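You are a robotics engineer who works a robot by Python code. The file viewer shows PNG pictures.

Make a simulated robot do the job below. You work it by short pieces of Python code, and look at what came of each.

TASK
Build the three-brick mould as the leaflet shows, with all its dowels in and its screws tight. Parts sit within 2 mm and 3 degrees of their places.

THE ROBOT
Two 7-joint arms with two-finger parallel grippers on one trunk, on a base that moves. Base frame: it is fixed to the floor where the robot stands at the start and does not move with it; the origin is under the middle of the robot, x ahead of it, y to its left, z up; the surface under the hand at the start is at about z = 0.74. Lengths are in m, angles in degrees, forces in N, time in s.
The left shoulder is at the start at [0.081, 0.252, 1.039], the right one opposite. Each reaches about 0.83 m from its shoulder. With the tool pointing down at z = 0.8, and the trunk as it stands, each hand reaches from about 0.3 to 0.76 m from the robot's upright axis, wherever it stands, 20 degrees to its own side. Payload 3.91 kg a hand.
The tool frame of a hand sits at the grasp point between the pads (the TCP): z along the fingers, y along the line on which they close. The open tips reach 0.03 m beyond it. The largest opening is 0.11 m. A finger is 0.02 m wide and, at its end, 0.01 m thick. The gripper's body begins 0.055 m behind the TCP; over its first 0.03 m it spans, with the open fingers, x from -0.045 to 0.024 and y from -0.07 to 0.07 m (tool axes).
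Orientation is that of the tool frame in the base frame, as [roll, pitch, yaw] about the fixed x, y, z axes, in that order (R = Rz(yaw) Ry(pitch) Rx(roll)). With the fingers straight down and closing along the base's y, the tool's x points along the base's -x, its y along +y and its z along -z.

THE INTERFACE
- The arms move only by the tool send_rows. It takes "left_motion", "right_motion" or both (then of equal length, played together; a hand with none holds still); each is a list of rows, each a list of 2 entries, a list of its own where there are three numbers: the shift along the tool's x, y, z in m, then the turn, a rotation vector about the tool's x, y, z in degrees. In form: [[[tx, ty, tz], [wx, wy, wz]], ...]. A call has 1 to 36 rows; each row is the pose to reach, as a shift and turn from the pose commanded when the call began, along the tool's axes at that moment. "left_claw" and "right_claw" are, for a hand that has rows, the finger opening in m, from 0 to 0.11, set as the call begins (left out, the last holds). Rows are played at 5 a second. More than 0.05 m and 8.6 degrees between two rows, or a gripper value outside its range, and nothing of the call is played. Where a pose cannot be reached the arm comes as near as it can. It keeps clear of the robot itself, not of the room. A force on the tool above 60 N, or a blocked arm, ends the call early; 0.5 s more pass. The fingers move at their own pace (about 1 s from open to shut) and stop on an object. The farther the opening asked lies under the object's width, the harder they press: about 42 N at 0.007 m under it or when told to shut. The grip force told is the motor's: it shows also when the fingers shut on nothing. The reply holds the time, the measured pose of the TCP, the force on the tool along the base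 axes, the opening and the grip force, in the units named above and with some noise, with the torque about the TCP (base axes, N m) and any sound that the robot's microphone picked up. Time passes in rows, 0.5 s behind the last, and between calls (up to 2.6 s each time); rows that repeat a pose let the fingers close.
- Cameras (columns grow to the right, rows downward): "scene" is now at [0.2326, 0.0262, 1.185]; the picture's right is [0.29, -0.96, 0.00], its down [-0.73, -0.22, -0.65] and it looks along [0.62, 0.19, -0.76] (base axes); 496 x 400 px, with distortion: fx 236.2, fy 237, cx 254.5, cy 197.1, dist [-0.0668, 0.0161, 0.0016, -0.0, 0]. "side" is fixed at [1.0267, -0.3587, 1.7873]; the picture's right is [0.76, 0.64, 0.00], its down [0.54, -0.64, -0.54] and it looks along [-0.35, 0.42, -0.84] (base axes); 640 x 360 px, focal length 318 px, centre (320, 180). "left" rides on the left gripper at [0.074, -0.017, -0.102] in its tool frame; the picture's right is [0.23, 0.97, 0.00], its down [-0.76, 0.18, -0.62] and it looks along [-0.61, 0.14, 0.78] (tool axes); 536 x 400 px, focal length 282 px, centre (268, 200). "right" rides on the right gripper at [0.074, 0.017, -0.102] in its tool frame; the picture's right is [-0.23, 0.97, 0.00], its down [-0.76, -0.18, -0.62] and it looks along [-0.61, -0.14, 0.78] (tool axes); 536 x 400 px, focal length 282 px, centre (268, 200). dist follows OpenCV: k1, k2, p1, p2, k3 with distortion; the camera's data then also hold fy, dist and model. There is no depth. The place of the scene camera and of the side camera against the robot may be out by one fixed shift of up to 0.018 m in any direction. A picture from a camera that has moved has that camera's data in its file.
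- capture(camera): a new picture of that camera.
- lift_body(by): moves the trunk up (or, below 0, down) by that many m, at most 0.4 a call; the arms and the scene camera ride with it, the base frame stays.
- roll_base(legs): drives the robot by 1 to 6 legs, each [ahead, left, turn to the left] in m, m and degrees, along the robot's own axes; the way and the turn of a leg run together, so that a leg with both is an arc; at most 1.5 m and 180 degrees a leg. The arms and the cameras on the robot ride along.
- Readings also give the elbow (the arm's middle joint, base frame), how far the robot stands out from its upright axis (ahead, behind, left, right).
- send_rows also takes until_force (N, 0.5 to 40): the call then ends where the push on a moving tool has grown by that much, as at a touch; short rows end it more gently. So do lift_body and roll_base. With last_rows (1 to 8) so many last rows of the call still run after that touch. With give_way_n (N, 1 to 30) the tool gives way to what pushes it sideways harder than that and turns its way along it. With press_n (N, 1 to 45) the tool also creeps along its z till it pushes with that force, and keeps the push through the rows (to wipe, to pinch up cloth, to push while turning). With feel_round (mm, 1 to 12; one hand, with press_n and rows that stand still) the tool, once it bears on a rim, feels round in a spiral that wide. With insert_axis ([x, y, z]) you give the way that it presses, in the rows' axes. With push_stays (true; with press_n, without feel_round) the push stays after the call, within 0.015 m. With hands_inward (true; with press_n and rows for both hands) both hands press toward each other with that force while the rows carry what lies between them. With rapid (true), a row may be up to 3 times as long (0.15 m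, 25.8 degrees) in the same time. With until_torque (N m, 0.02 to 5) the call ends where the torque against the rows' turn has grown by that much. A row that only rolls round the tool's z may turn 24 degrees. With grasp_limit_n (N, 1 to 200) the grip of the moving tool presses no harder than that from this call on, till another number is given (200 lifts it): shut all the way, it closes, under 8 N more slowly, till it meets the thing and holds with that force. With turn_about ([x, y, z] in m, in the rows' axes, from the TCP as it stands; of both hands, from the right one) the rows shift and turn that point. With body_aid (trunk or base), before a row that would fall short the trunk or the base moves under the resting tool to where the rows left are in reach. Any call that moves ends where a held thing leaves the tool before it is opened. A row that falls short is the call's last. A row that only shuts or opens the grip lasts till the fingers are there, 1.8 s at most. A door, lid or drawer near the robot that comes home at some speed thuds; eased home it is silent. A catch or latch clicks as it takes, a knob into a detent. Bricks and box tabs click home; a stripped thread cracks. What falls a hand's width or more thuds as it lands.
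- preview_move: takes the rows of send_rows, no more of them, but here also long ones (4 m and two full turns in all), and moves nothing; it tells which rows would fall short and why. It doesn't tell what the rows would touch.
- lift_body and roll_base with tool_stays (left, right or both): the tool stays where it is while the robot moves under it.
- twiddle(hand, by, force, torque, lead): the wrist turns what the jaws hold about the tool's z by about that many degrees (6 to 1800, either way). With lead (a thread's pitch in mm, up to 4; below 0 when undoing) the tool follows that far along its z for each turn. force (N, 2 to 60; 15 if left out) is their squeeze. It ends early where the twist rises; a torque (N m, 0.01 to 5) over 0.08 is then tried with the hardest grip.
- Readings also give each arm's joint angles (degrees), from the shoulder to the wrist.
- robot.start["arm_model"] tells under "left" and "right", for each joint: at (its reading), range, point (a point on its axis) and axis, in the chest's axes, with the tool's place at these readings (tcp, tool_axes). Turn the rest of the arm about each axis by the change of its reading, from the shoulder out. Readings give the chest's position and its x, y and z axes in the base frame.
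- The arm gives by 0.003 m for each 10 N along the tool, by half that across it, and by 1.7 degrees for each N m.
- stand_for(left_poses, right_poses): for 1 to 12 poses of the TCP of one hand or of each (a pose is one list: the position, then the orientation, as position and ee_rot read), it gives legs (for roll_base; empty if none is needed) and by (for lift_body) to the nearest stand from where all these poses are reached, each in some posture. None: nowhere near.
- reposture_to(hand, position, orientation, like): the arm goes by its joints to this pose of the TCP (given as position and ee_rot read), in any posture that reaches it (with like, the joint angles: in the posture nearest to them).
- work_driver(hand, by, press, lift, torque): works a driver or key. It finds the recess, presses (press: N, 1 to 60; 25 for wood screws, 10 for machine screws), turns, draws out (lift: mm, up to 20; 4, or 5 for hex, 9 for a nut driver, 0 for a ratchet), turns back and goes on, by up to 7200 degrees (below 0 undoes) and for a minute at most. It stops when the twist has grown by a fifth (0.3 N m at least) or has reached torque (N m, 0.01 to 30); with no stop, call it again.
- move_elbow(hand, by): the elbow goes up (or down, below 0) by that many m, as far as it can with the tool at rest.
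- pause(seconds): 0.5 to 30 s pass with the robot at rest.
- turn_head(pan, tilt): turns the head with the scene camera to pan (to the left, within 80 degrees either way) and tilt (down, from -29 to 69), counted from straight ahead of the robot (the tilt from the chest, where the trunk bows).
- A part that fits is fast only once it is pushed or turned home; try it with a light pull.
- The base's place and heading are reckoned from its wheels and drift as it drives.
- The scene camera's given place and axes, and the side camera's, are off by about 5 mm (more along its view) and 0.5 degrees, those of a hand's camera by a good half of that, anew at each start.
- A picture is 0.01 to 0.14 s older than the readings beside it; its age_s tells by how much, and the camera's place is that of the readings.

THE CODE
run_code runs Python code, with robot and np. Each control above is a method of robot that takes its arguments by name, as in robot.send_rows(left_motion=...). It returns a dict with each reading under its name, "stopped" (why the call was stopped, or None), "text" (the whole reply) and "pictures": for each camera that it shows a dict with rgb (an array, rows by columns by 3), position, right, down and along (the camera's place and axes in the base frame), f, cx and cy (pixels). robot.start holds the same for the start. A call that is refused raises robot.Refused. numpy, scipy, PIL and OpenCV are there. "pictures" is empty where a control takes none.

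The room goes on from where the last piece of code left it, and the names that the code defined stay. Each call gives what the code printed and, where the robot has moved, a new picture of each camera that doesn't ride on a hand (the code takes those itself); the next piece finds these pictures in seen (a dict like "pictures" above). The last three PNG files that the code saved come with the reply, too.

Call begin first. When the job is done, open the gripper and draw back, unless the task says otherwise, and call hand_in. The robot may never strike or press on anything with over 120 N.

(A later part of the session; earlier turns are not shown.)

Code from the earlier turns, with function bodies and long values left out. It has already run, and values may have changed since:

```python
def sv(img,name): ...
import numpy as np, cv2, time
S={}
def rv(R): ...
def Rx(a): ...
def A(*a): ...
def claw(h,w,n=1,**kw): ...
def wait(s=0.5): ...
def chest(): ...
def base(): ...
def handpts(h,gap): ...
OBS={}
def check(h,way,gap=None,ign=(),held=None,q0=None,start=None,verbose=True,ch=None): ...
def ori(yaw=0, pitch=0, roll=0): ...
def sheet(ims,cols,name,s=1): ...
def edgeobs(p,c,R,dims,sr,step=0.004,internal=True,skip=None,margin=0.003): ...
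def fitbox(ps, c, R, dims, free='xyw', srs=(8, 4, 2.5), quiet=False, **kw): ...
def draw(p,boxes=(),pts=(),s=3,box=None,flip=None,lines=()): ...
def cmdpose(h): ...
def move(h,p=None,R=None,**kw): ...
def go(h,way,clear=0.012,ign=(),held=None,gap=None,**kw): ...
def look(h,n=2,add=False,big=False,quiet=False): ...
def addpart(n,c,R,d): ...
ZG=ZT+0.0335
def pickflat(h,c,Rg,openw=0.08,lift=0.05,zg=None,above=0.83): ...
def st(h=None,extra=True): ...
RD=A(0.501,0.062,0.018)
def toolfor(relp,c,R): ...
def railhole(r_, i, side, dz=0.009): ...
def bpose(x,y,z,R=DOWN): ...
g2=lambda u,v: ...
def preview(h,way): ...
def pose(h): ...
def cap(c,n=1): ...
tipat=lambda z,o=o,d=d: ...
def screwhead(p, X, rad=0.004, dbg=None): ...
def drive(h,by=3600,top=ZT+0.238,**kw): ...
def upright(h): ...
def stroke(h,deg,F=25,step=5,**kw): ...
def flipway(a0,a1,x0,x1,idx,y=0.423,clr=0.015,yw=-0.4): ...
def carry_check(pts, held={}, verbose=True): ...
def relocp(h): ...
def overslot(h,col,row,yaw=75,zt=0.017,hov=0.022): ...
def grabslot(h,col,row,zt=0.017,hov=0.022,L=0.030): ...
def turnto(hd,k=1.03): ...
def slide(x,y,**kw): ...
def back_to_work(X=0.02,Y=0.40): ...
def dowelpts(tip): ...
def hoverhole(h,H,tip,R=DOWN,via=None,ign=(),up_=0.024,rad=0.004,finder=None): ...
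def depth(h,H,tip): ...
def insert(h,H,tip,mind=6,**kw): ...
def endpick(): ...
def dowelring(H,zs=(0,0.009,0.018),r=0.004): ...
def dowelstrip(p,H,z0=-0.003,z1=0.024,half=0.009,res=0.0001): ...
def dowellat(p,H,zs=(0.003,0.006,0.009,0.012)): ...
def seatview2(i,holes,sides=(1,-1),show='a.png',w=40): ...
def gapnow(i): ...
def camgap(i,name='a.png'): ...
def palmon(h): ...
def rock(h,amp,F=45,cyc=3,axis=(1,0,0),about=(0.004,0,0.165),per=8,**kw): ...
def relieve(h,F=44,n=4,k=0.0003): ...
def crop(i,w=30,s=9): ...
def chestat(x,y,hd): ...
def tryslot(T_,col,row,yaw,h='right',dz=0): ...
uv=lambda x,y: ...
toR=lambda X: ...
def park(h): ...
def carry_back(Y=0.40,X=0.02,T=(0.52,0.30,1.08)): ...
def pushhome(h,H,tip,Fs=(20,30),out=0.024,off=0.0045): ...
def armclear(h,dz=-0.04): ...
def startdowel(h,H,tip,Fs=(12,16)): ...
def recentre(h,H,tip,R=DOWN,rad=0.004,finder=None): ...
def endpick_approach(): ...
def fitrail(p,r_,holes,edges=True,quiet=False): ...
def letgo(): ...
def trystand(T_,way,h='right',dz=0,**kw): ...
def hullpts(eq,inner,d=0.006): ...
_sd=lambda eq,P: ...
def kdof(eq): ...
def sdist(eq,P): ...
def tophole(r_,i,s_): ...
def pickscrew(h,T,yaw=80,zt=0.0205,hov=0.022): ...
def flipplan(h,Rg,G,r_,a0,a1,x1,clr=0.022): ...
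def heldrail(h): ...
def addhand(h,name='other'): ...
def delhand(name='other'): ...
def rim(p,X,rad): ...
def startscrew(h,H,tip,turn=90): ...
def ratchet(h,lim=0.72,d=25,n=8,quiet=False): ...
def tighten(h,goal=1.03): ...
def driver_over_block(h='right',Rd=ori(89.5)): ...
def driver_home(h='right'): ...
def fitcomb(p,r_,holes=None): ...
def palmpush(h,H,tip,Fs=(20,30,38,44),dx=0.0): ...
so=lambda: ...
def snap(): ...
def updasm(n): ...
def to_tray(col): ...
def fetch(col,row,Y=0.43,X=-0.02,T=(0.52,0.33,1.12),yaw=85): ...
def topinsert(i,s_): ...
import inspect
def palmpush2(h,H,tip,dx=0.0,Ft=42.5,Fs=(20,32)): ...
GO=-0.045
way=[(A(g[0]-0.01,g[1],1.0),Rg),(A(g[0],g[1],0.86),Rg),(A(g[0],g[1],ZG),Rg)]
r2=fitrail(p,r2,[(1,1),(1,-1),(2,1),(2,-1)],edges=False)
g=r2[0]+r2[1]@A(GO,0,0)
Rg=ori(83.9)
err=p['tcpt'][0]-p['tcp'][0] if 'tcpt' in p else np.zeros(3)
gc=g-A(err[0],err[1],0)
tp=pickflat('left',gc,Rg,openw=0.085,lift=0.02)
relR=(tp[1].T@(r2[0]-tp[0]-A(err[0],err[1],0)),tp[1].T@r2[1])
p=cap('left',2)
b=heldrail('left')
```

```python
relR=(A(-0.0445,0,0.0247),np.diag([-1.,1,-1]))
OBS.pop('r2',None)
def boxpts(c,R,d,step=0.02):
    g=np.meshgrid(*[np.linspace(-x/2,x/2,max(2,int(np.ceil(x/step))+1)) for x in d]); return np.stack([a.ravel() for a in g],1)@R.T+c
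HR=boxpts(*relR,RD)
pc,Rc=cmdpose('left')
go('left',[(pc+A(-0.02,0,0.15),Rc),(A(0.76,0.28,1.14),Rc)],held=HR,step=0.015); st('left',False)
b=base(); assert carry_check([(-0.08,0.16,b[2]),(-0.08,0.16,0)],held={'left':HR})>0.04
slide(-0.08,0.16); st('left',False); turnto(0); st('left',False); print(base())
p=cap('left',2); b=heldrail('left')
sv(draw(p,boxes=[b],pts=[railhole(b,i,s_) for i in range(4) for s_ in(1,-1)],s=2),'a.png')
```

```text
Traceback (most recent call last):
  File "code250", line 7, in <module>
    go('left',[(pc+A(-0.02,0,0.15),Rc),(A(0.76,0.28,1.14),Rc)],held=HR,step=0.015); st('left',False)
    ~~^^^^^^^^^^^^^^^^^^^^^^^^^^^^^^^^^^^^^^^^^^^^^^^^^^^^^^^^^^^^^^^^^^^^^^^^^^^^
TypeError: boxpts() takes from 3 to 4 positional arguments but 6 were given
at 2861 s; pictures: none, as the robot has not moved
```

```python
railpts=boxpts
import linecache, gc, dis, types
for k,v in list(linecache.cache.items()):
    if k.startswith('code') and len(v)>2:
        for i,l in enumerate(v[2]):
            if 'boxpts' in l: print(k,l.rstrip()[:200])
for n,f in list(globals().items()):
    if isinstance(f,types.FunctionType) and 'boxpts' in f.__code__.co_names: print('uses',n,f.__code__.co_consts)
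print([ (o.__name__,o.__code__.co_filename) for o in gc.get_objects() if isinstance(o,types.FunctionType) and o.__name__=='boxpts'])
dis.dis(handpts)
```

```text
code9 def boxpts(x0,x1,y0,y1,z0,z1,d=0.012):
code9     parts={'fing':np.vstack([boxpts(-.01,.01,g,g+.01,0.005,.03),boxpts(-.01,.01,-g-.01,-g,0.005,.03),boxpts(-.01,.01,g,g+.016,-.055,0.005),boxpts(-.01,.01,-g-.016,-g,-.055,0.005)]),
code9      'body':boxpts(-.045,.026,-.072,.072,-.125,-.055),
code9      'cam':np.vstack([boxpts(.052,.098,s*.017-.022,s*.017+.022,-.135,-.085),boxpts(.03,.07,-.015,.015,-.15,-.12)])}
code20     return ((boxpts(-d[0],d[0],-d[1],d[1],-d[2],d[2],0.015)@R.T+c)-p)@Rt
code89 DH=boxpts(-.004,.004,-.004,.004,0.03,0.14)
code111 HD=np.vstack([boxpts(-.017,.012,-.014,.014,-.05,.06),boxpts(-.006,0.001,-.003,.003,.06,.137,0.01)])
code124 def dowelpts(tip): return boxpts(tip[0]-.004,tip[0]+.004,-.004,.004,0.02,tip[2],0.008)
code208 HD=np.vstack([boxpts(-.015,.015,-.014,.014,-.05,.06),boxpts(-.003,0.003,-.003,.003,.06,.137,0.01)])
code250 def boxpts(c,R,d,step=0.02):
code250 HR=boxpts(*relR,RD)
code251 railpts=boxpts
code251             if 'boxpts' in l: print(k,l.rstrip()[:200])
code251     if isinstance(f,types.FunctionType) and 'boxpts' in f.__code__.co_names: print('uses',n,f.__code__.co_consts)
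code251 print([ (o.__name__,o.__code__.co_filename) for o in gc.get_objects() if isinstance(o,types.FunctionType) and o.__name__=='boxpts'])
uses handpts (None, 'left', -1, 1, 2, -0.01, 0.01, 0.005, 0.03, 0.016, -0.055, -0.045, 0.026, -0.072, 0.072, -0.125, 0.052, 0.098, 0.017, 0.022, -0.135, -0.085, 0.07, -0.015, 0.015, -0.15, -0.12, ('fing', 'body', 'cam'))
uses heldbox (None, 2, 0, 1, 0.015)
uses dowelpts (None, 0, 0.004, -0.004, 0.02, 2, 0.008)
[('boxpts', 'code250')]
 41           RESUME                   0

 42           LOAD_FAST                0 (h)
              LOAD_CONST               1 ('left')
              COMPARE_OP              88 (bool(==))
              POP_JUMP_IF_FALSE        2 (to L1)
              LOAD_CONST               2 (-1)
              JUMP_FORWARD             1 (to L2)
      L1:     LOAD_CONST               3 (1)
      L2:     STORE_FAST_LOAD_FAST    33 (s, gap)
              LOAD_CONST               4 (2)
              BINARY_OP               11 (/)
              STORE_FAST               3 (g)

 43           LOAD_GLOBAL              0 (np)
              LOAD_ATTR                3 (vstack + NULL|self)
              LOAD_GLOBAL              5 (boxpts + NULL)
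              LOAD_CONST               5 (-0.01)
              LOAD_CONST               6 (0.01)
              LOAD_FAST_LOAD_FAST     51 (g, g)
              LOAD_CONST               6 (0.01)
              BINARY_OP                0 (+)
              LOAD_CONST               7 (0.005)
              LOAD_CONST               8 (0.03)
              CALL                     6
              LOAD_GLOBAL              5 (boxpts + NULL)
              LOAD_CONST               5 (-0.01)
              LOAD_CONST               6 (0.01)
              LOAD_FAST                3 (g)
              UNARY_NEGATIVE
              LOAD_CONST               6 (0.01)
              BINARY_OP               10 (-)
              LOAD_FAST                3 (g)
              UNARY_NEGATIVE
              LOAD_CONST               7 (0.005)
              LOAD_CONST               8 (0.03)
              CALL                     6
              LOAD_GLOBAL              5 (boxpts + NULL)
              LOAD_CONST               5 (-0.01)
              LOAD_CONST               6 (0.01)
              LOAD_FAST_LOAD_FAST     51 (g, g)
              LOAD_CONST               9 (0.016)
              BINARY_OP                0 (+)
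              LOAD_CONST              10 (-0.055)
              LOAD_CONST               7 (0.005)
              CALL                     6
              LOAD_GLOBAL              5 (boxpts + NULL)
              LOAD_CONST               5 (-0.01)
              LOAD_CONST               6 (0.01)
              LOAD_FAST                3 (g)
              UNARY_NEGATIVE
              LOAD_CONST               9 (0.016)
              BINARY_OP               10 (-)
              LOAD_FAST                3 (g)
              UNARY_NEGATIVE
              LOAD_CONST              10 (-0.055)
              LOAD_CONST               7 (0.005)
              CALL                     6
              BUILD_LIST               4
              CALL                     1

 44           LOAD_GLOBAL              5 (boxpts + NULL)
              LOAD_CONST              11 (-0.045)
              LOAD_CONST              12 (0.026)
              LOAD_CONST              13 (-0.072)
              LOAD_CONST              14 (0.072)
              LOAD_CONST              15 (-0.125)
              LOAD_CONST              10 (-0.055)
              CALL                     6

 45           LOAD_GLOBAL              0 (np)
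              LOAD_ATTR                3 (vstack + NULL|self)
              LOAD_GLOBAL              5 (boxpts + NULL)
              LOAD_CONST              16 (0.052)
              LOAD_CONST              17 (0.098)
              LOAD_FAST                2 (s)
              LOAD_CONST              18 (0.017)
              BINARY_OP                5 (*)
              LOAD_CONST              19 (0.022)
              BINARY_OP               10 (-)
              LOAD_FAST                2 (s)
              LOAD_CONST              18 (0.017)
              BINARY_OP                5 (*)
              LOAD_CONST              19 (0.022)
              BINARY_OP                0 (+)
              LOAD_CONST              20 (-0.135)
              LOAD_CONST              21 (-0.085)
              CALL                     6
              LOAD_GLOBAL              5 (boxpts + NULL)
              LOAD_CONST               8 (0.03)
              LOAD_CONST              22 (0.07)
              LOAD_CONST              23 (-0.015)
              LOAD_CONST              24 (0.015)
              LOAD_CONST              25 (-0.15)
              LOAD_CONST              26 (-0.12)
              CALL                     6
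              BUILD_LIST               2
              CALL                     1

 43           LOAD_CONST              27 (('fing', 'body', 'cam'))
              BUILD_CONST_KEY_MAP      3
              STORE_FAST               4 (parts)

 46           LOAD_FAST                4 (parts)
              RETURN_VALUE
at 2861 s; pictures: none, as the robot has not moved
```

```python
def boxpts(x0,x1,y0,y1,z0,z1,d=0.012):
    g=[np.linspace(a,b,max(2,int(np.ceil((b-a)/d))+1)) for a,b in((x0,x1),(y0,y1),(z0,z1))]
    P=np.stack(np.meshgrid(*g,indexing='ij'),-1); m=np.ones(P.shape[:3],bool); m[1:-1,1:-1,1:-1]=False
    return P[m]
def src(name):
    out=None
    for k,v in sorted(((k,v) for k,v in linecache.cache.items() if k.startswith('code') and len(v)>2),key=lambda kv:int(kv[0][4:])):
        L=v[2]
        for i,l in enumerate(L):
            if l.startswith('def '+name+'('):
                j=i+1
                while j<len(L) and L[j].startswith(' '): j+=1
                out=k+': '+''.join(L[i:j])
    return out
for n in['go','move','path','path2','mkrows','call','claw','setcmd','cmdpose','fitbox','edgeobs','boxedges','findhole','handmask','draw','zoom']: print(src(n))
pc,Rc=cmdpose('left')
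go('left',[(pc+A(-0.02,0,0.15),Rc),(A(0.76,0.28,1.14),Rc)],held=HR,step=0.015); st('left',False)
b=base(); assert carry_check([(-0.08,0.16,b[2]),(-0.08,0.16,0)],held={'left':HR})>0.04
slide(-0.08,0.16); st('left',False); turnto(0); st('left',False); print(base())
p=cap('left',2); b=heldrail('left')
sv(draw(p,boxes=[b],pts=[railhole(b,i,s_) for i in range(4) for s_ in(1,-1)],s=2),'a.png')
```

```text
ne else np.array(p,float); R=RR if R is None else R
        w=rv(RR.T@R); n=int(max(1,np.ceil(max(np.linalg.norm(p-pp)/step,np.linalg.norm(w)/astep))))
        for i in range(1,n+1):
            t=i/n; rows.append((pp+(p-pp)*t,RR@RV(w*t)))
        pp,RR=p,R
    return rows

code18: def call(name,**k):
    r=getattr(robot,name)(**k); upd(r); notes(r)
    if name in('roll_base','lift_body'): CMD.clear()
    elif name in('twiddle','work_driver','reposture_to'): CMD[k['hand']]=None
    return r

code4: def claw(h,w,n=1,**kw):
    return call('send_rows',**{h+'_motion':[[[0,0,0],[0,0,0]]]*n,h+'_claw':w},**kw)

code18: def setcmd(h,p,R): CMD[h]=(toB(p),WF['R'].T@R)

code18: def cmdpose(h):
    if CMD.get(h) is None: return pose(h)
    p,R=CMD[h]; return toW(p),WF['R']@R

code17: def fitbox(ps,c,R,dims,free='xyw',srs=(8,4,2.5),quiet=False,**kw):
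    # free: x y z shifts, u v w turns (world axes), a b c dims
    c=np.array(c,float);dims=np.array(dims,float);idx=['xyzuvwabc'.index(k) for k in free]
    for sr in srs:
        OB=[]
        for p in ps:
            o=edgeobs(p,c,R,dims,sr,**kw)
            if o: OB.append((p,*[np.array(z) for z in zip(*o)]))
        if not OB: print('  fitbox: no edges'); return c,R,dims
        def un(y):
            x=np.zeros(9);x[idx]=y;return c+x[:3]/1000,RV(x[3:6])@R,dims+x[6:]/1000
        def f(y):
            cc,RR,dd=un(y); return np.r_[np.concatenate([((proj(p,cc+(U*dd/2)@RR.T)-uv)*nr).sum(1) for p,U,uv,nr,sl in OB]),y*0.02]
        s=least_squares(f,np.zeros(len(idx)),loss='cauchy',f_scale=max(0.35,sr/6)); c,R,dims=un(s.x)
    e=s.fun[:-len(idx)]; sd=np.sqrt(np.diag(np.linalg.pinv(s.jac.T@s.jac)))*0.5
    if not quiet: print('  box c',c,'rv',rv(R).round(2),'dims',dims,'n',len(e),'med %.2f'%np.median(np.abs(e)),'sd',sd.round(2))
    return c,R,dims

code17: def edgeobs(p,c,R,dims,sr,step=0.004,internal=True,skip=None,margin=0.003):
    prep(p); h=np.array(dims)/2; oc=R.T@(p['position']-c); out=[]
    for p0,p1,n1,n2 in boxedges(dims):
        if skip and skip(p0,p1): continue
        mid=(p0+p1)/2*h; v=unit(oc-mid); f1,f2=v@n1,v@n2
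        if max(f1,f2)<0.03: continue
        sil=min(f1,f2)<0
        if not sil and not internal: continue
        Ln=np.linalg.norm((p1-p0)*h); n=max(3,int(Ln/step)); t=np.linspace(margin/Ln,1-margin/Ln,n)
        U=p0+(p1-p0)*t[:,None]; X=c+(U*h)@R.T
        dep=(X-p['position'])@p['along']; k=dep>0.04
        if k.sum()<2: continue
        U,X,dep=U[k],X[k],dep[k]
        uv=proj(p,X); tg=proj(p,X+R@unit(p1-p0)*0.001)-uv; tg/=np.linalg.norm(tg,axis=1)[:,None]+1e-12; nr=np.c_[-tg[:,1],tg[:,0]]
        ins=proj(p,X-R@(n1+n2)*0.001)-uv; nr*=-np.sign((ins*nr).sum(1))[:,None]
        s=np.arange(-sr-2,sr+2.01,0.5); G=uv[:,None]+nr[:,None]*s[None,:,None]
        okm=sample(p['mask'],G).min(1)>0.99
        Im=sum(sample(p['im'],G+tg[:,None]*o) for o in(-1,0,1))/3; Wd=woodness(Im)
        g=np.linalg.norm(Im[:,2:]-Im[:,:-2],axis=2)/(Im[:,1:-1].mean(2)+40)
        for i in np.where(okm)[0]:
            wi,wo=Wd[i,:-8],Wd[i,8:]; gi=g[i,3:-3]
            if sil: sc=gi*((wi>0.09)&(wo<wi*0.62))
            else: sc=gi*((wi>0.09)&(wo>0.09))
            sc=sc*np.exp(-0.5*(s[4:-4]/(sr*1.2))**2)
            j=int(sc.argmax())
            if sc[j]<(0.06 if sil else 0.05): continue
            j+=3; a,b,cc=g[i,j-1],g[i,j],g[i,j+1]
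            if b<a or b<cc: continue
            off=s[j+1]+0.25*(a-cc)/(a-2*b+cc-1e-9)
            out.append((U[i],uv[i]+nr[i]*off,nr[i],sil))
    return out

code17: def boxedges(dims):
    h=np.array(dims)/2; E=[]
    for a in range(3):
        b,c=[i for i in range(3) if i!=a]
        for sb in(-1,1):
            for sc in(-1,1):
                p0=np.zeros(3);p0[a]=-1;p0[b]=sb;p0[c]=sc;p1=p0.copy();p1[a]=1
                n1=np.zeros(3);n1[b]=sb;n2=np.zeros(3);n2[c]=sc;E.append((p0,p1,n1,n2))
    return E

code27: def findhole(p,X,rad=0.004,U=(1,0,0),V=(0,1,0),half=0.014,dbg=None):
    # circle of about that radius, darker inside, in the plane through X
    U=np.array(U,float);V=np.array(V,float); im,ok,s=planepatch(p,X,U,V,half); res=s[1]-s[0]; n=len(s)
    g=im.astype(np.float32).mean(-1); rr=rad/res; k=int(rr+7); yy,xx=np.mgrid[-k:k+1,-k:k+1]; d=np.hypot(xx,yy)
    inn=((d<rr-1)&(d>rr*0.35)).astype(np.float32); out=((d>rr+1.5)&(d<rr+7)).astype(np.float32)
    a=cv2.filter2D(g,-1,inn/inn.sum()); b=cv2.filter2D(g,-1,out/out.sum()); sc=(b-a)/(b+5)
    sc[cv2.erode(ok.astype(np.uint8),np.ones((2*k-5,2*k-5),np.uint8))==0]=-1; sc[:k]=sc[-k:]=-1; sc[:,:k]=sc[:,-k:]=-1
    i,j=np.unravel_index(sc.argmax(),sc.shape); q=float(sc[i,j])
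    if q<0.12: return None
    c=A(i,j,rr); th=np.linspace(0,2*np.pi,48,endpoint=False); D=np.c_[np.cos(th),np.sin(th)]
    for it in range(2):
        t=np.arange(max(1,c[2]-6),c[2]+6.1,0.5); G=c[:2]+D[:,None]*t[None,:,None]; v=ndi.map_coordinates(g,[G[...,0],G[...,1]],order=1,mode='nearest')
        dv=np.maximum(np.diff(v,axis=1),0)**3; tm=(t[1:]+t[:-1])/2; e=(dv*tm).sum(1)/(dv.sum(1)+1e-9); w=np.clip(v[:,-1]-v.min(1),0,None); w=w/w.max()
        P=c[:2]+D*e[:,None]
        c=least_squares(lambda y:(np.linalg.norm(P-y[:2],axis=1)-y[2])*w,c,loss='soft_l1',f_scale=0.5).x
    if dbg is not None:
        o=cv2.resize(im,None,fx=2,fy=2); cv2.circle(o,(int((c[1]*2+.5)*16),int((c[0]*2+.5)*16)),int(c[2]*2*16),(0,255,255),1,cv2.LINE_AA,4); dbg.append(o[::-1,::-1].copy())
    return np.array(X)+U*(s[0]+c[0]*res)+V*(s[0]+c[1]*res),c[2]*res,q

code14: def handmask(p):
    # True where the picture shows the room
    H,W=p['rgb'].shape[:2]; m=np.ones((H,W),np.uint8)
    if p['cam'] not in('left','right'): return m>0
    if p['cam']=='left': poly=np.array([(0,0),(536,0),(536,204),(474,204),(474,190),(78,133),(30,60),(0,15)])
    else: poly=np.array([(0,0),(536,0),(536,60),(505,125),(470,135),(66,188),(62,200),(0,200)])
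    cv2.fillPoly(m,[np.array([(W-1-x,H-1-y) for x,y in poly],np.int32)],0)
    im=cv2.GaussianBlur(p['rgb'],(0,0),1).astype(float)
    g=(im[...,1]>im[...,0]*1.18+2)&(im[...,1]>im[...,2]*1.02)
    g=ndi.binary_closing(g,iterations=2)
    return ndi.binary_erosion((m>0)&~g,iterations=3,border_value=1)

code17: def draw(p,boxes=(),pts=(),s=3,box=None,flip=None,lines=()):
    im=np.array(Image.fromarray(p['rgb']).resize((p['rgb'].shape[1]*s,p['rgb'].shape[0]*s),Image.LANCZOS))
    q=lambda X:tuple(np.round(((proj(p,X)[0]+0.5)*s-0.5)*16).clip(-1e6,1e6).astype(int).tolist())
    fr=lambda X:(np.array(X)-p['position'])@p['along']>0.03
    for c,R,dims in boxes:
        h=np.array(dims)/2; oc=R.T@(p['position']-c)
        for p0,p1,n1,n2 in boxedges(dims):
            v=oc-(p0+p1)/2*h
            if max(v@n1,v@n2)<0: continue
            for t in np.linspace(0,1,max(3,int(np.linalg.norm((p1-p0)*h)/0.005))):
                X=c+R@((p0+(p1-p0)*t)*h)
                if fr(X): cv2.circle(im,q(X),16,(0,255,255),-1,cv2.LINE_AA,4)
    for X in pts:
        if fr(X): cv2.circle(im,q(X),24,(255,0,255),-1,cv2.LINE_AA,4)
    for a,b in lines:
        if fr(a) and fr(b): cv2.line(im,q(a),q(b),(0,255,0),1,cv2.LINE_AA,4)
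    if box is not None: im=im[max(0,int(box[1]*s)):int(box[3]*s),max(0,int(box[0]*s)):int(box[2]*s)]
    if flip or (flip is None and p['cam'] in('left','right')): im=im[::-1,::-1].copy()
    return im

code17: def zoom(p,X,w=60,s=6,**k):
    u,v=proj(p,X)[0]; u=int(np.clip(u,w,p['rgb'].shape[1]-w)); v=int(np.clip(v,w,p['rgb'].shape[0]-w))
    return draw(p,s=s,box=(u-w,v-w,u+w,v+w),**k)

left p [0.759  0.2777 1.1409] z [ 0.002 -0.002 -1.   ] y [-0.994  0.105 -0.002] F [ 0.3  0.4 -4.2] T [-0.17  0.02  0.02] gap 0.0614 gf 41.5
  carry [(('right', 'leaflet'), 0.069), (('left', 'leaflet'), 0.085), (('left', 'piece'), 0.118), (('left', 'p1'), 0.118)]
left p [0.5038 0.3266 1.1382] z [-0.    -0.002 -1.   ] y [-0.994  0.11  -0.   ] F [ 0.3 -0.4 -4. ] T [-0.15 -0.01  0.  ] gap 0.0614 gf 42.2
left p [0.4135 0.513  1.1387] z [-0.     0.002 -1.   ] y [-0.974 -0.227 -0.   ] F [ 0.  -0.2 -3.8] T [-0.21 -0.04 -0.01] gap 0.0614 gf 41.8
[-0.0908  0.1625 -0.0735]
at 2871 s; pictures: scene, side, a.png
```

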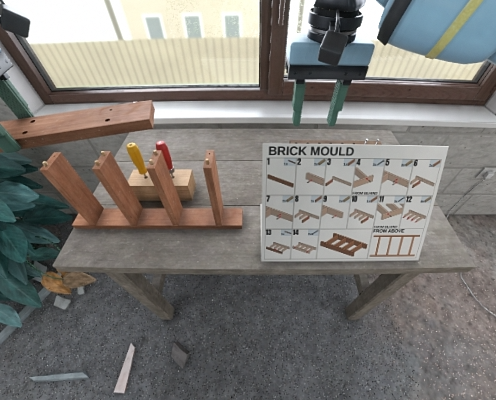

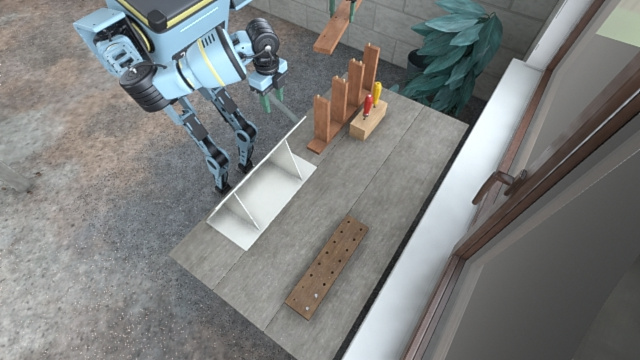

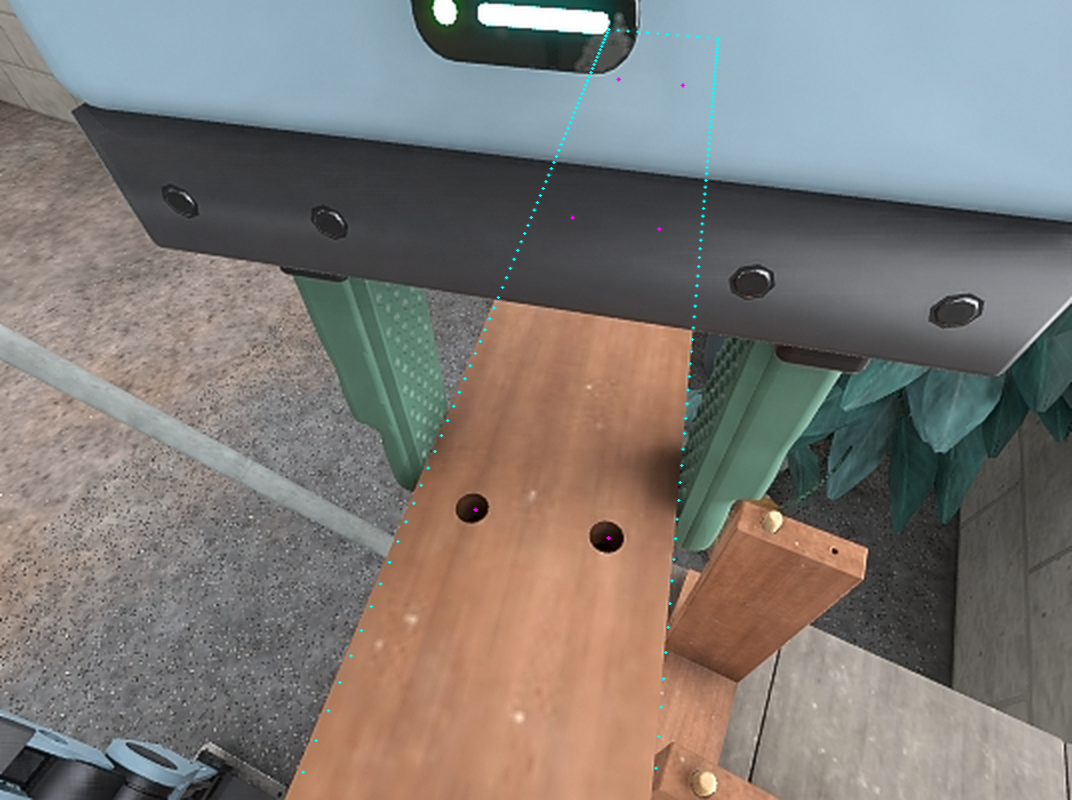

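```python
slide(-0.17,0.16); print(base())
way=[bpose(0.48,-0.30,1.14,ori(45)),bpose(0.45,-0.32,1.14,ori(90))]+[bpose(0.45,-0.32+0.10*a/90,1.14-0.04*a/90,Rx(a)@ori(90)) for a in(30,60,90)]
print(preview('right',way)); go('right',way,claw=0.085); st('right')
ZH=1.10
way=[bpose(0.45,0.25,1.16,ori(90))]+[bpose(0.45,0.25-(0.25-0.0247)*a/90,1.16+(ZH+0.0445-1.16)*a/90,Rx(-a)@ori(90)) for a in(15,30,45,60,75,90)]
addhand('right'); print(check('left',way,held=HR)); print(preview('left',way))
go('left',way,held=HR,step=0.015,astep=3.5); delhand(); st('left')
p=cap('left',2); b=heldrail('left'); q=cap('right',2)
sheet([draw(p,boxes=[b],pts=[railhole(b,i,s_) for i in range(4) for s_ in(1,-1)],s=2),draw(q,boxes=[b],s=2)],2,'a.png')
```

```text
[-0.1675  0.1578 -0.3735]
every row is in reach
right p [ 0.281  -0.0658  1.1014] z [ 0.007  1.    -0.   ] y [-1.     0.007 -0.002] F [ 0.  -0.1  0.1] T [-0.04  0.03  0.  ] gap 0.0856 gf 0.1
    q [71.9, 68.4, -51.5, 106.8, 164.1, -57.0, -86.2] elbow [ 0.002 -0.396  1.093]
  check left ikfail 0 q [ 84.  44. -59. 114. 135. -32. 124.] [('leaflet/held', 0.097), ('table/held', 0.109), ('p2/held', 0.12), ('p3/held', 0.12)]
(np.float64(0.09725452606157114), 0, array([ 84.0056,  43.5151, -58.6263, 114.3138, 134.6221, -32.0449, 124.2583]))
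every row is in reach
left p [0.2811 0.1804 1.1446] z [-0.008 -1.    -0.003] y [-1.     0.008  0.002] F [ 1.5  1.  -4. ] T [ 0.1  -0.03  0.01] gap 0.0614 gf 41.9
    q [84.6, 44.5, -59.6, 114.6, 136.4, -31.9, 123.1] elbow [0.122 0.624 1.066]
at 2887 s; pictures: scene, side
```

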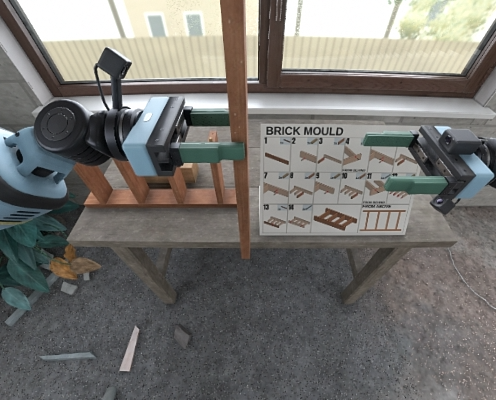

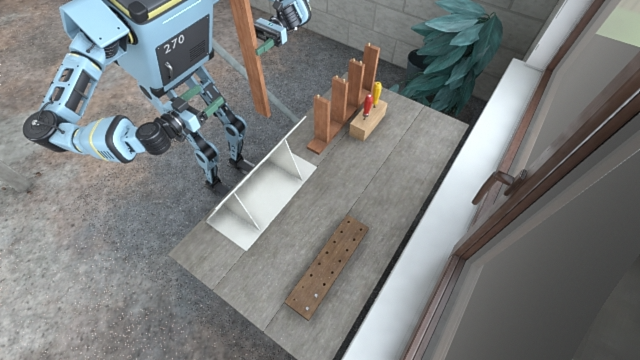

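```python
b=heldrail('left'); print(b)
# rail frame in the right tool: x along +-, outer face towards the palm
relR2=(A(0,0,0.004),np.diag([1.,1,1]))
Rr=Rx(90)@ori(90); print((Rr.T@b[1]).round(2))
relR2=(A(0,0,0.006),np.round(Rr.T@b[1]))
Pg,Rg=toolfor(relR2,b[0],b[1]); print(Pg,Rg.round(3))
addhand('left'); addpart('held',*b)
way=[(Pg-Rg[:,2]*0.08,Rg)]; print(check('right',way+[(Pg,Rg)],gap=0.085,ign=('held',))); print(preview('right',way+[(Pg,Rg)]))
go('right',way); st('right')
q=cap('right',2); p=cap('left',2); b=heldrail('left')
sv(draw(q,boxes=[b],pts=[b[0]],s=2),'a.png'); sv(draw(p,boxes=[b],pts=[b[0]],s=2),'b.png')
```

```text
(array([0.2808, 0.1558, 1.1   ]), array([[-0.0018, -1.    ,  0.0083],
       [ 0.003 ,  0.0083,  1.    ],
       [-1.    ,  0.0019,  0.003 ]]), array([0.501, 0.062, 0.018]))
[[ 1.   -0.   -0.  ]
 [ 0.    1.   -0.01]
 [ 0.    0.01  1.  ]]
[0.2808 0.1498 1.1   ] [[-0.002 -1.     0.008]
 [ 0.003  0.008  1.   ]
 [-1.     0.002  0.003]]
  check right ikfail 0 q [ 85.  43. -68. 113. 143. -27. -69.] [('otherfing/fing', 0.024), ('otherfing/body', 0.056), ('otherbody/fing', 0.056), ('otherfing/arm', 0.079)]
(np.float64(0.024499999999999522), 0, array([ 84.9251,  42.9022, -68.2987, 113.1385, 143.1892, -26.5418, -69.0541]))
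every row is in reach
right p [0.2784 0.0706 1.0999] z [-0.     1.    -0.001] y [-1.    -0.     0.001] F [-0.7  0.1  0.6] T [-0.04 -0.   -0.03] gap 0.0856 gf 0.0
    q [69.6, 49.1, -47.5, 113.9, 138.3, -41.8, -65.1] elbow [ 0.066 -0.33   1.026]
at 2889 s; pictures: scene, side, a.png, b.png
```

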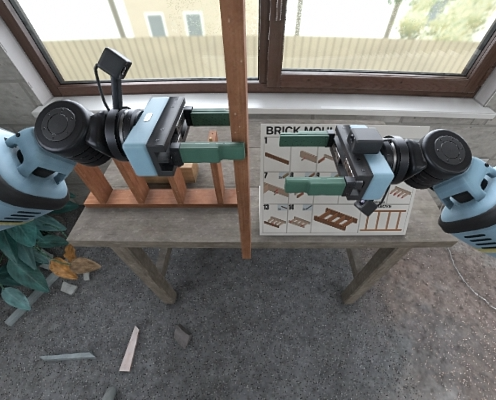

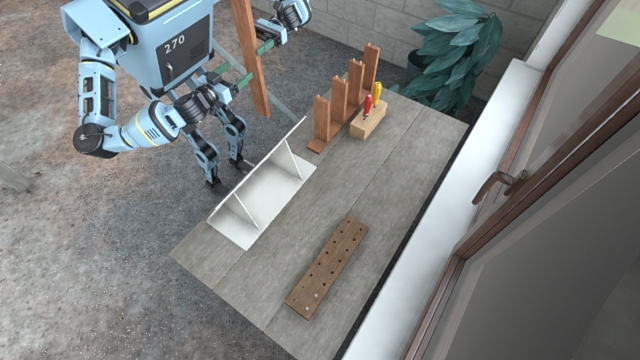

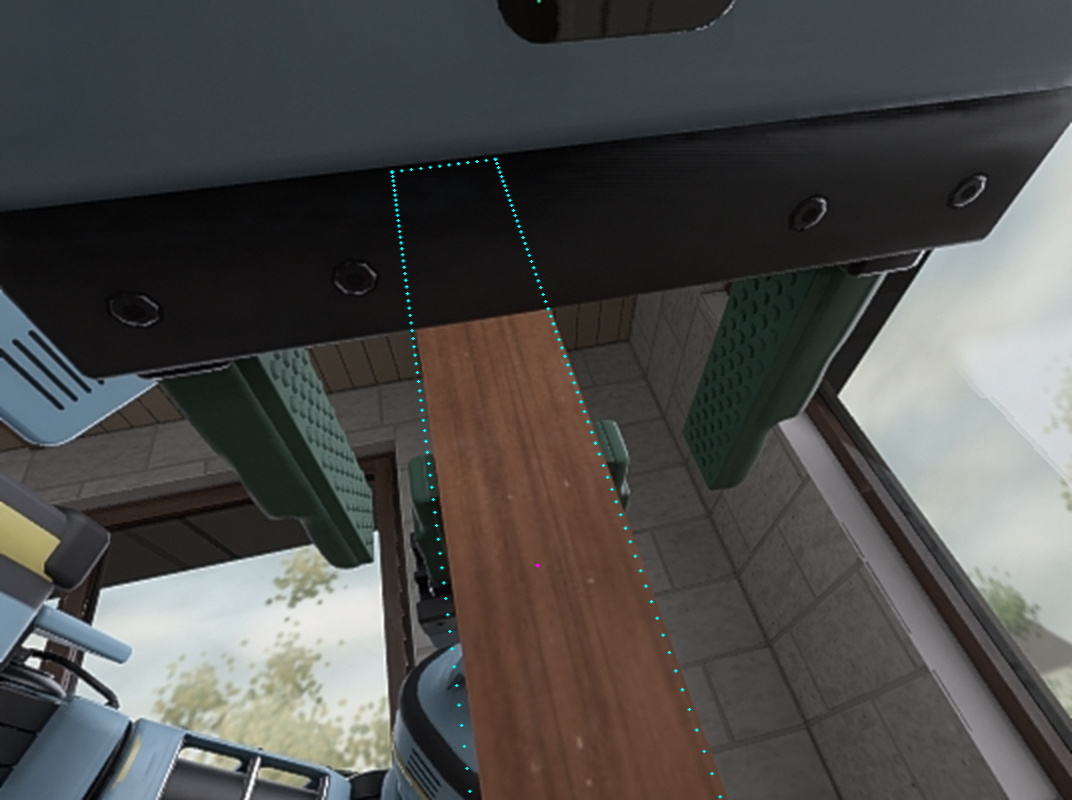

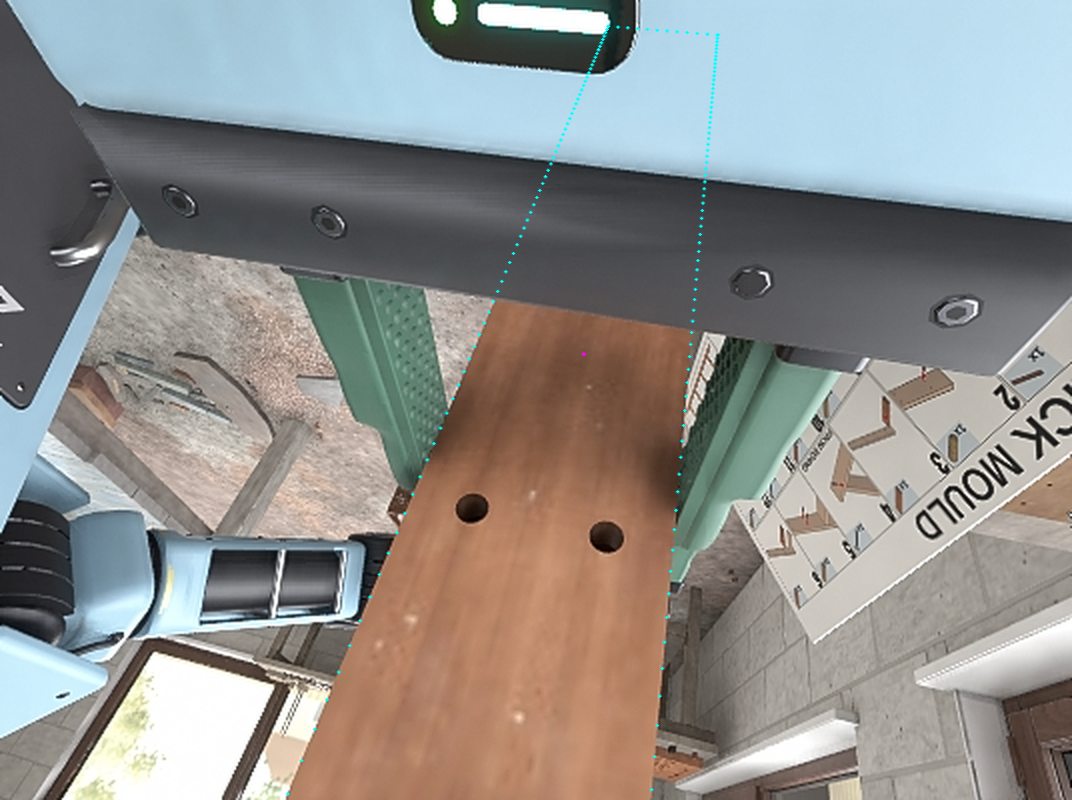

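```python
print(src('fitbox')[:10]); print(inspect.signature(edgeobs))
b=heldrail('left'); bb=fitbox([q],*b,'xv',srs=(6,3,2),internal=False)
Pg,Rg=toolfor(relR2,bb[0],bb[1]); tp=q['tcp']; pc,Rc=cmdpose('right')
# keep the present offset between command and reading
Pc=Pg+A((pc-tp[0])[0],0,0); print(Pg,Pc)
r=move('right',Pc-Rg[:,2]*0.045,Rg,step=0.01,hold=1)
r=move('right',Pc,Rg,step=0.005,until_force=4,hold=1); st('right',False); st('left',False)
q=cap('right',2); p=cap('left',2); b=heldrail('left'); bb=fitbox([q],*bb,'xv',srs=(6,3,2),internal=False); tp=q['tcp']; print((tp[1].T@(bb[0]-tp[0])*1000).round(1),rv(tp[1].T@bb[1]).round(2))
sv(draw(q,boxes=[bb],pts=[b[0]],s=2),'a.png'); sv(draw(p,boxes=[b],pts=[b[0]],s=2),'b.png')
```

```text
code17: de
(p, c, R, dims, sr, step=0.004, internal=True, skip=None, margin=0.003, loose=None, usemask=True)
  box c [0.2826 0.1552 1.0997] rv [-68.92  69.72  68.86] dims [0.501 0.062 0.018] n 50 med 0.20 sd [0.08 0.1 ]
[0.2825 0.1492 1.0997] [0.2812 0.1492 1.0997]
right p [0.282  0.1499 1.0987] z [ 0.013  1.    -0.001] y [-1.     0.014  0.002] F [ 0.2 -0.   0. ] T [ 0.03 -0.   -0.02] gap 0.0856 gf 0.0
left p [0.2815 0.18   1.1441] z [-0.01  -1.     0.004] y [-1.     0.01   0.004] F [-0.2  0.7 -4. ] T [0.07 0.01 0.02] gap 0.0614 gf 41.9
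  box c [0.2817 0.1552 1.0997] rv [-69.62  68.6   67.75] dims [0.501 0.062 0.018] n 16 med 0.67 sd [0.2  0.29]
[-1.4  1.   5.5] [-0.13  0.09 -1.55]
at 2893 s; pictures: scene, side, a.png, b.png
```

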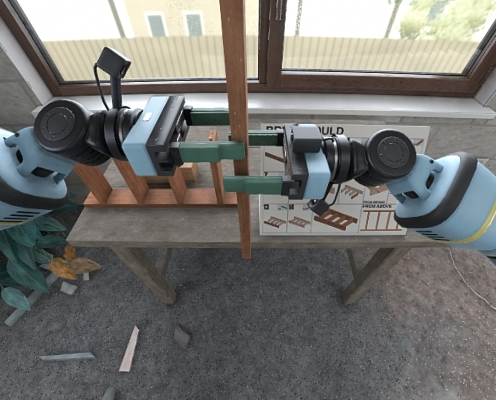

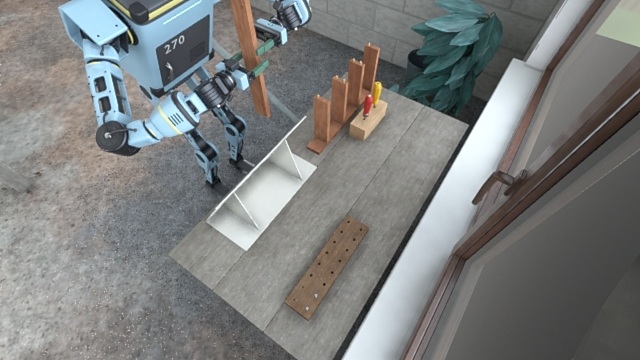

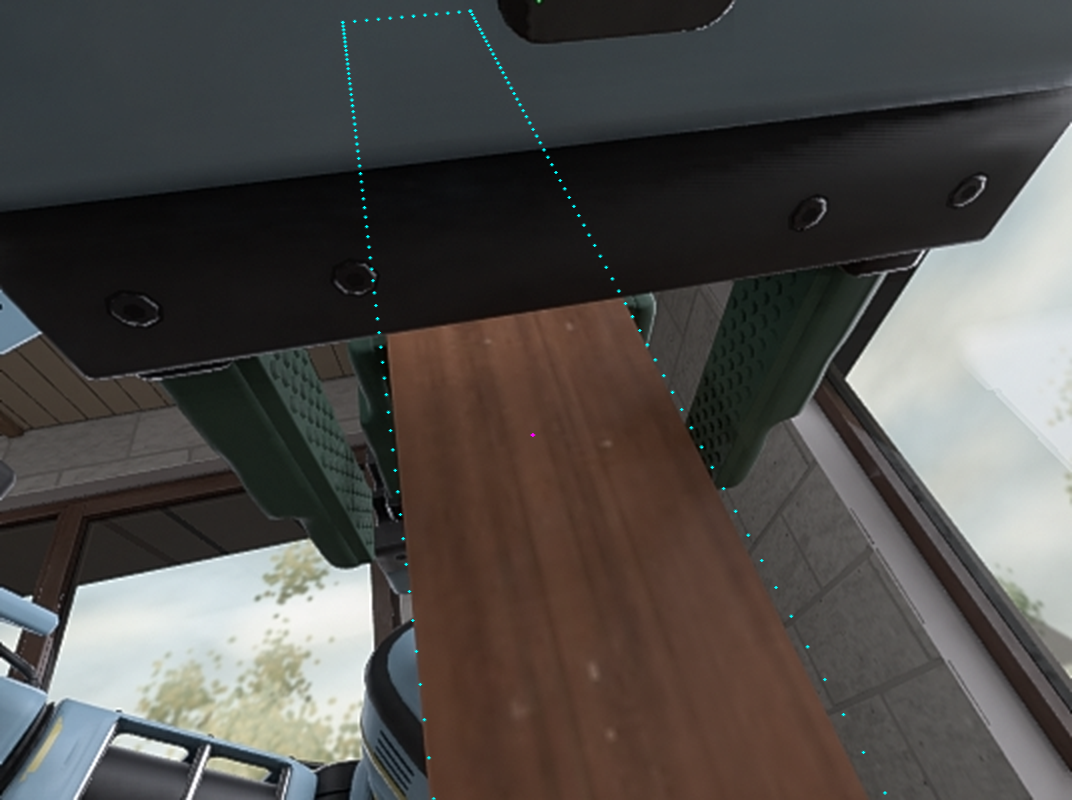

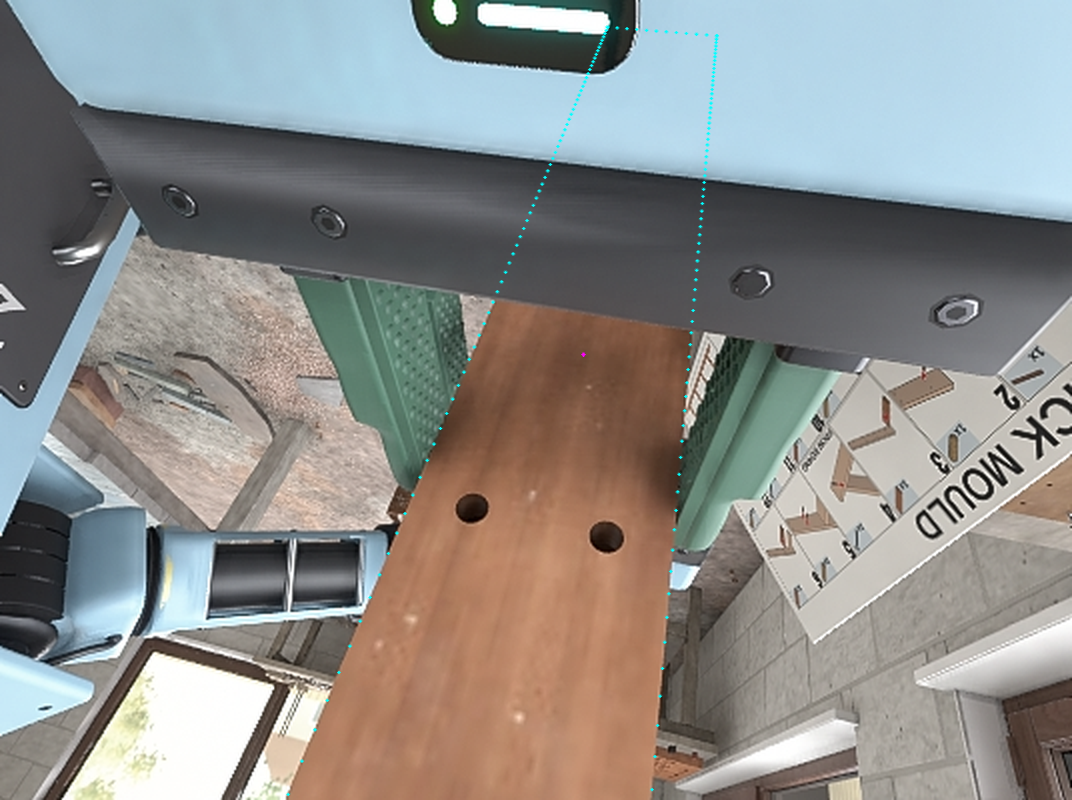

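```python
claw('right',0.0,3); st('right',False); st('left',False)
assert abs(S['right_finger_gap']-0.0614)<0.002
claw('left',0.085,3); st('right',False); st('left',False)
pc,Rc=cmdpose('left'); move('left',pc-Rc[:,2]*0.10,Rc,step=0.01,hold=2); st('right',False); st('left',False)
tp=pose('right'); relR=(A(0,0,0.009),np.eye(3))
p=cap('left',3); q=cap('right',3); b=heldrail('right')
sv(draw(q,boxes=[b],pts=[b[0]],s=2),'a.png'); sv(draw(p,boxes=[b],pts=[railhole(b,i,s_) for i in range(4) for s_ in(1,-1)],s=2),'b.png')
```

```text
right p [0.2817 0.1498 1.0985] z [ 0.008  1.    -0.001] y [-1.     0.008  0.001] F [-0.3  0.   0.2] T [ 0.03  0.01 -0.01] gap 0.0619 gf 41.9
left p [0.2812 0.1792 1.1445] z [-0.008 -1.     0.004] y [-1.     0.008  0.003] F [ 0.6  0.1 -3.6] T [ 0.09 -0.02 -0.01] gap 0.0614 gf 41.9
right p [0.2827 0.149  1.0989] z [ 0.013  1.    -0.001] y [-1.     0.014  0.001] F [-0.1  0.   0. ] T [-0.02  0.03 -0.01] gap 0.0619 gf 41.6
left p [0.2804 0.1789 1.1446] z [-0.007 -1.     0.003] y [-1.     0.007  0.002] F [ 0.2 -0.  -0.9] T [-0.03 -0.02 -0.02] gap 0.0845 gf 0.1
right p [0.2827 0.149  1.099 ] z [ 0.012  1.    -0.001] y [-1.     0.012  0.001] F [0.1 0.1 0. ] T [-0.04  0.01  0.01] gap 0.0619 gf 42.4
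left p [0.2822 0.2781 1.1439] z [-0.01  -1.     0.002] y [-1.     0.01   0.003] F [-0.1  0.  -0.2] T [-0.03 -0.01  0.01] gap 0.0845 gf 0.1
at 2898 s; pictures: scene, side, a.png, b.png
```

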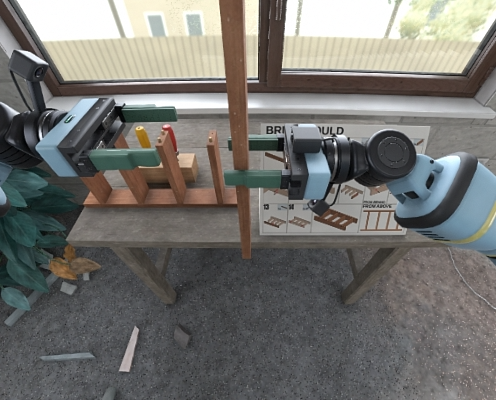

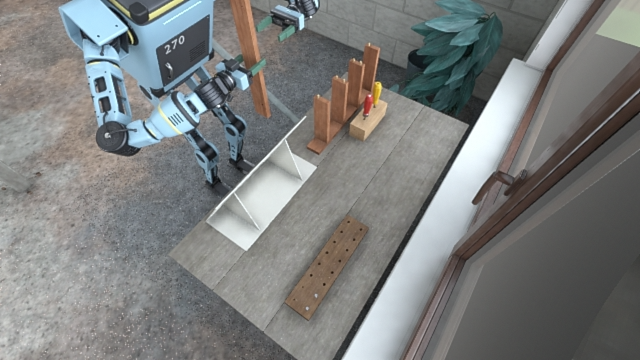

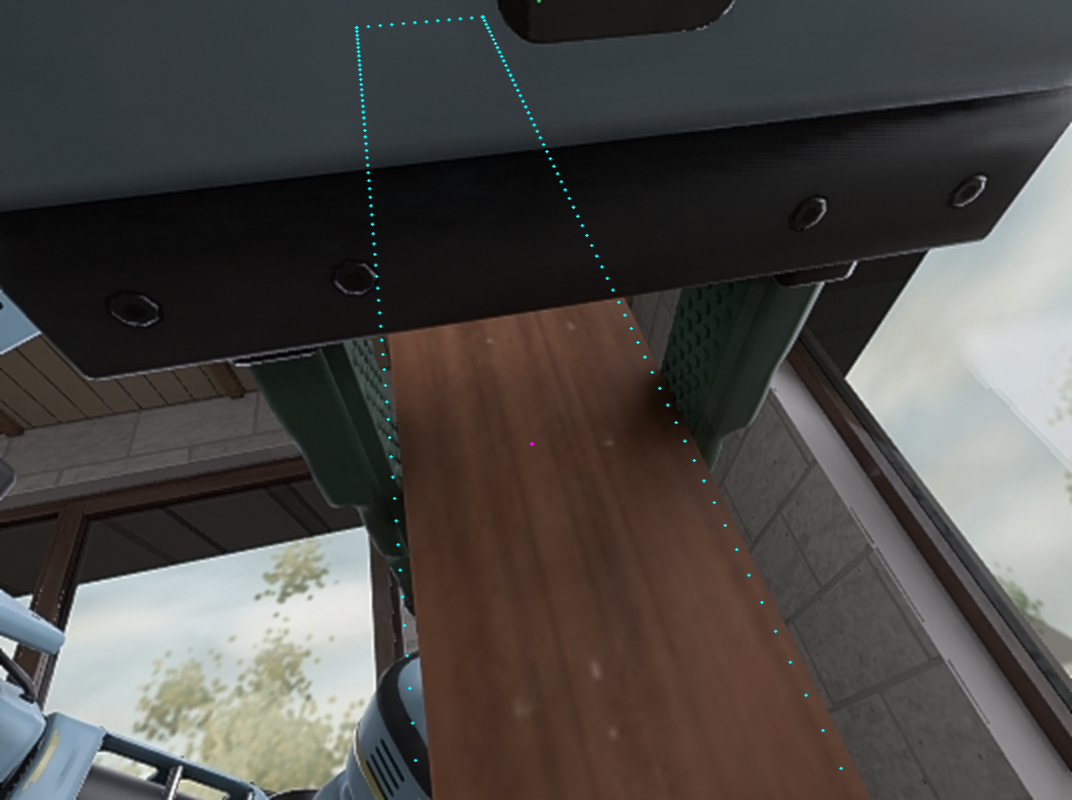

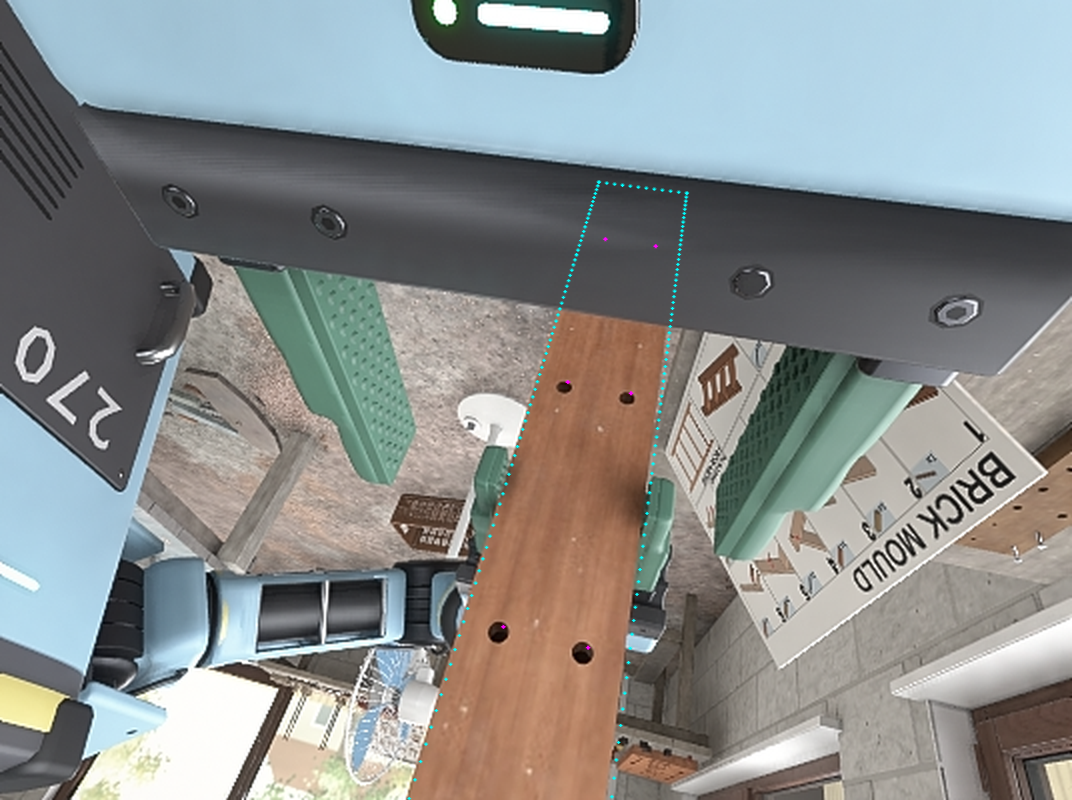

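```python
delhand(); OBS.pop('held',None)
HR=railpts(*relR,RD)
way=[bpose(0.45,0.22,1.15,Rx(-90)@ori(90)),bpose(0.43,0.36,1.15,Rx(-60)@ori(90)),bpose(0.42,0.42,1.15,Rx(-30)@ori(70)),bpose(0.42,0.42,1.15,ori(45))]
go('left',way); addhand('left')
way=[bpose(0.45,-0.05*(90-a)/90,1.10+0.03*(90-a)/90,Rx(a)@ori(90)) for a in(75,60,45,30,15,0)]
print(check('right',way,held=HR)); go('right',way,held=HR,step=0.015,astep=3.5); delhand(); wait(1); st()
q=cap('right',3); b=heldrail('right'); sv(draw(q,boxes=[b],pts=[b[0]],s=2),'a.png')
```

```text
check right ikfail 0 q [135.  21. -93.  98. 111. -92. -13.] [('leaflet/held', 0.098), ('otherbody/held', 0.106), ('table/held', 0.11), ('othercam/held', 0.113)]
(np.float64(0.09794429890766361), 0, array([135.174 ,  20.7632, -92.7012,  97.5565, 111.3583, -92.4981, -13.2278]))
left p [0.2552 0.5764 1.15  ] z [ 0.     0.002 -1.   ] y [-0.705  0.709  0.002] F [ 0.1 -0.2 -0.3] T [-0.01  0.01 -0.02] gap 0.0845 gf 0.1
    q [123.2, 72.3, -72.3, 105.6, 101.0, -115.2, 81.4] elbow [0.015 0.721 1.206]
right p [0.2821 0.1042 1.1304] z [ 0.     0.002 -1.   ] y [-1.     0.003 -0.   ] F [-0.4 -0.  -3.8] T [-0.03  0.    0.01] gap 0.0619 gf 42.2
    q [135.2, 20.8, -91.9, 97.5, 111.3, -93.1, -13.1] elbow [ 0.181 -0.184  1.295]
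at 2910 s; pictures: scene, side, a.png
```

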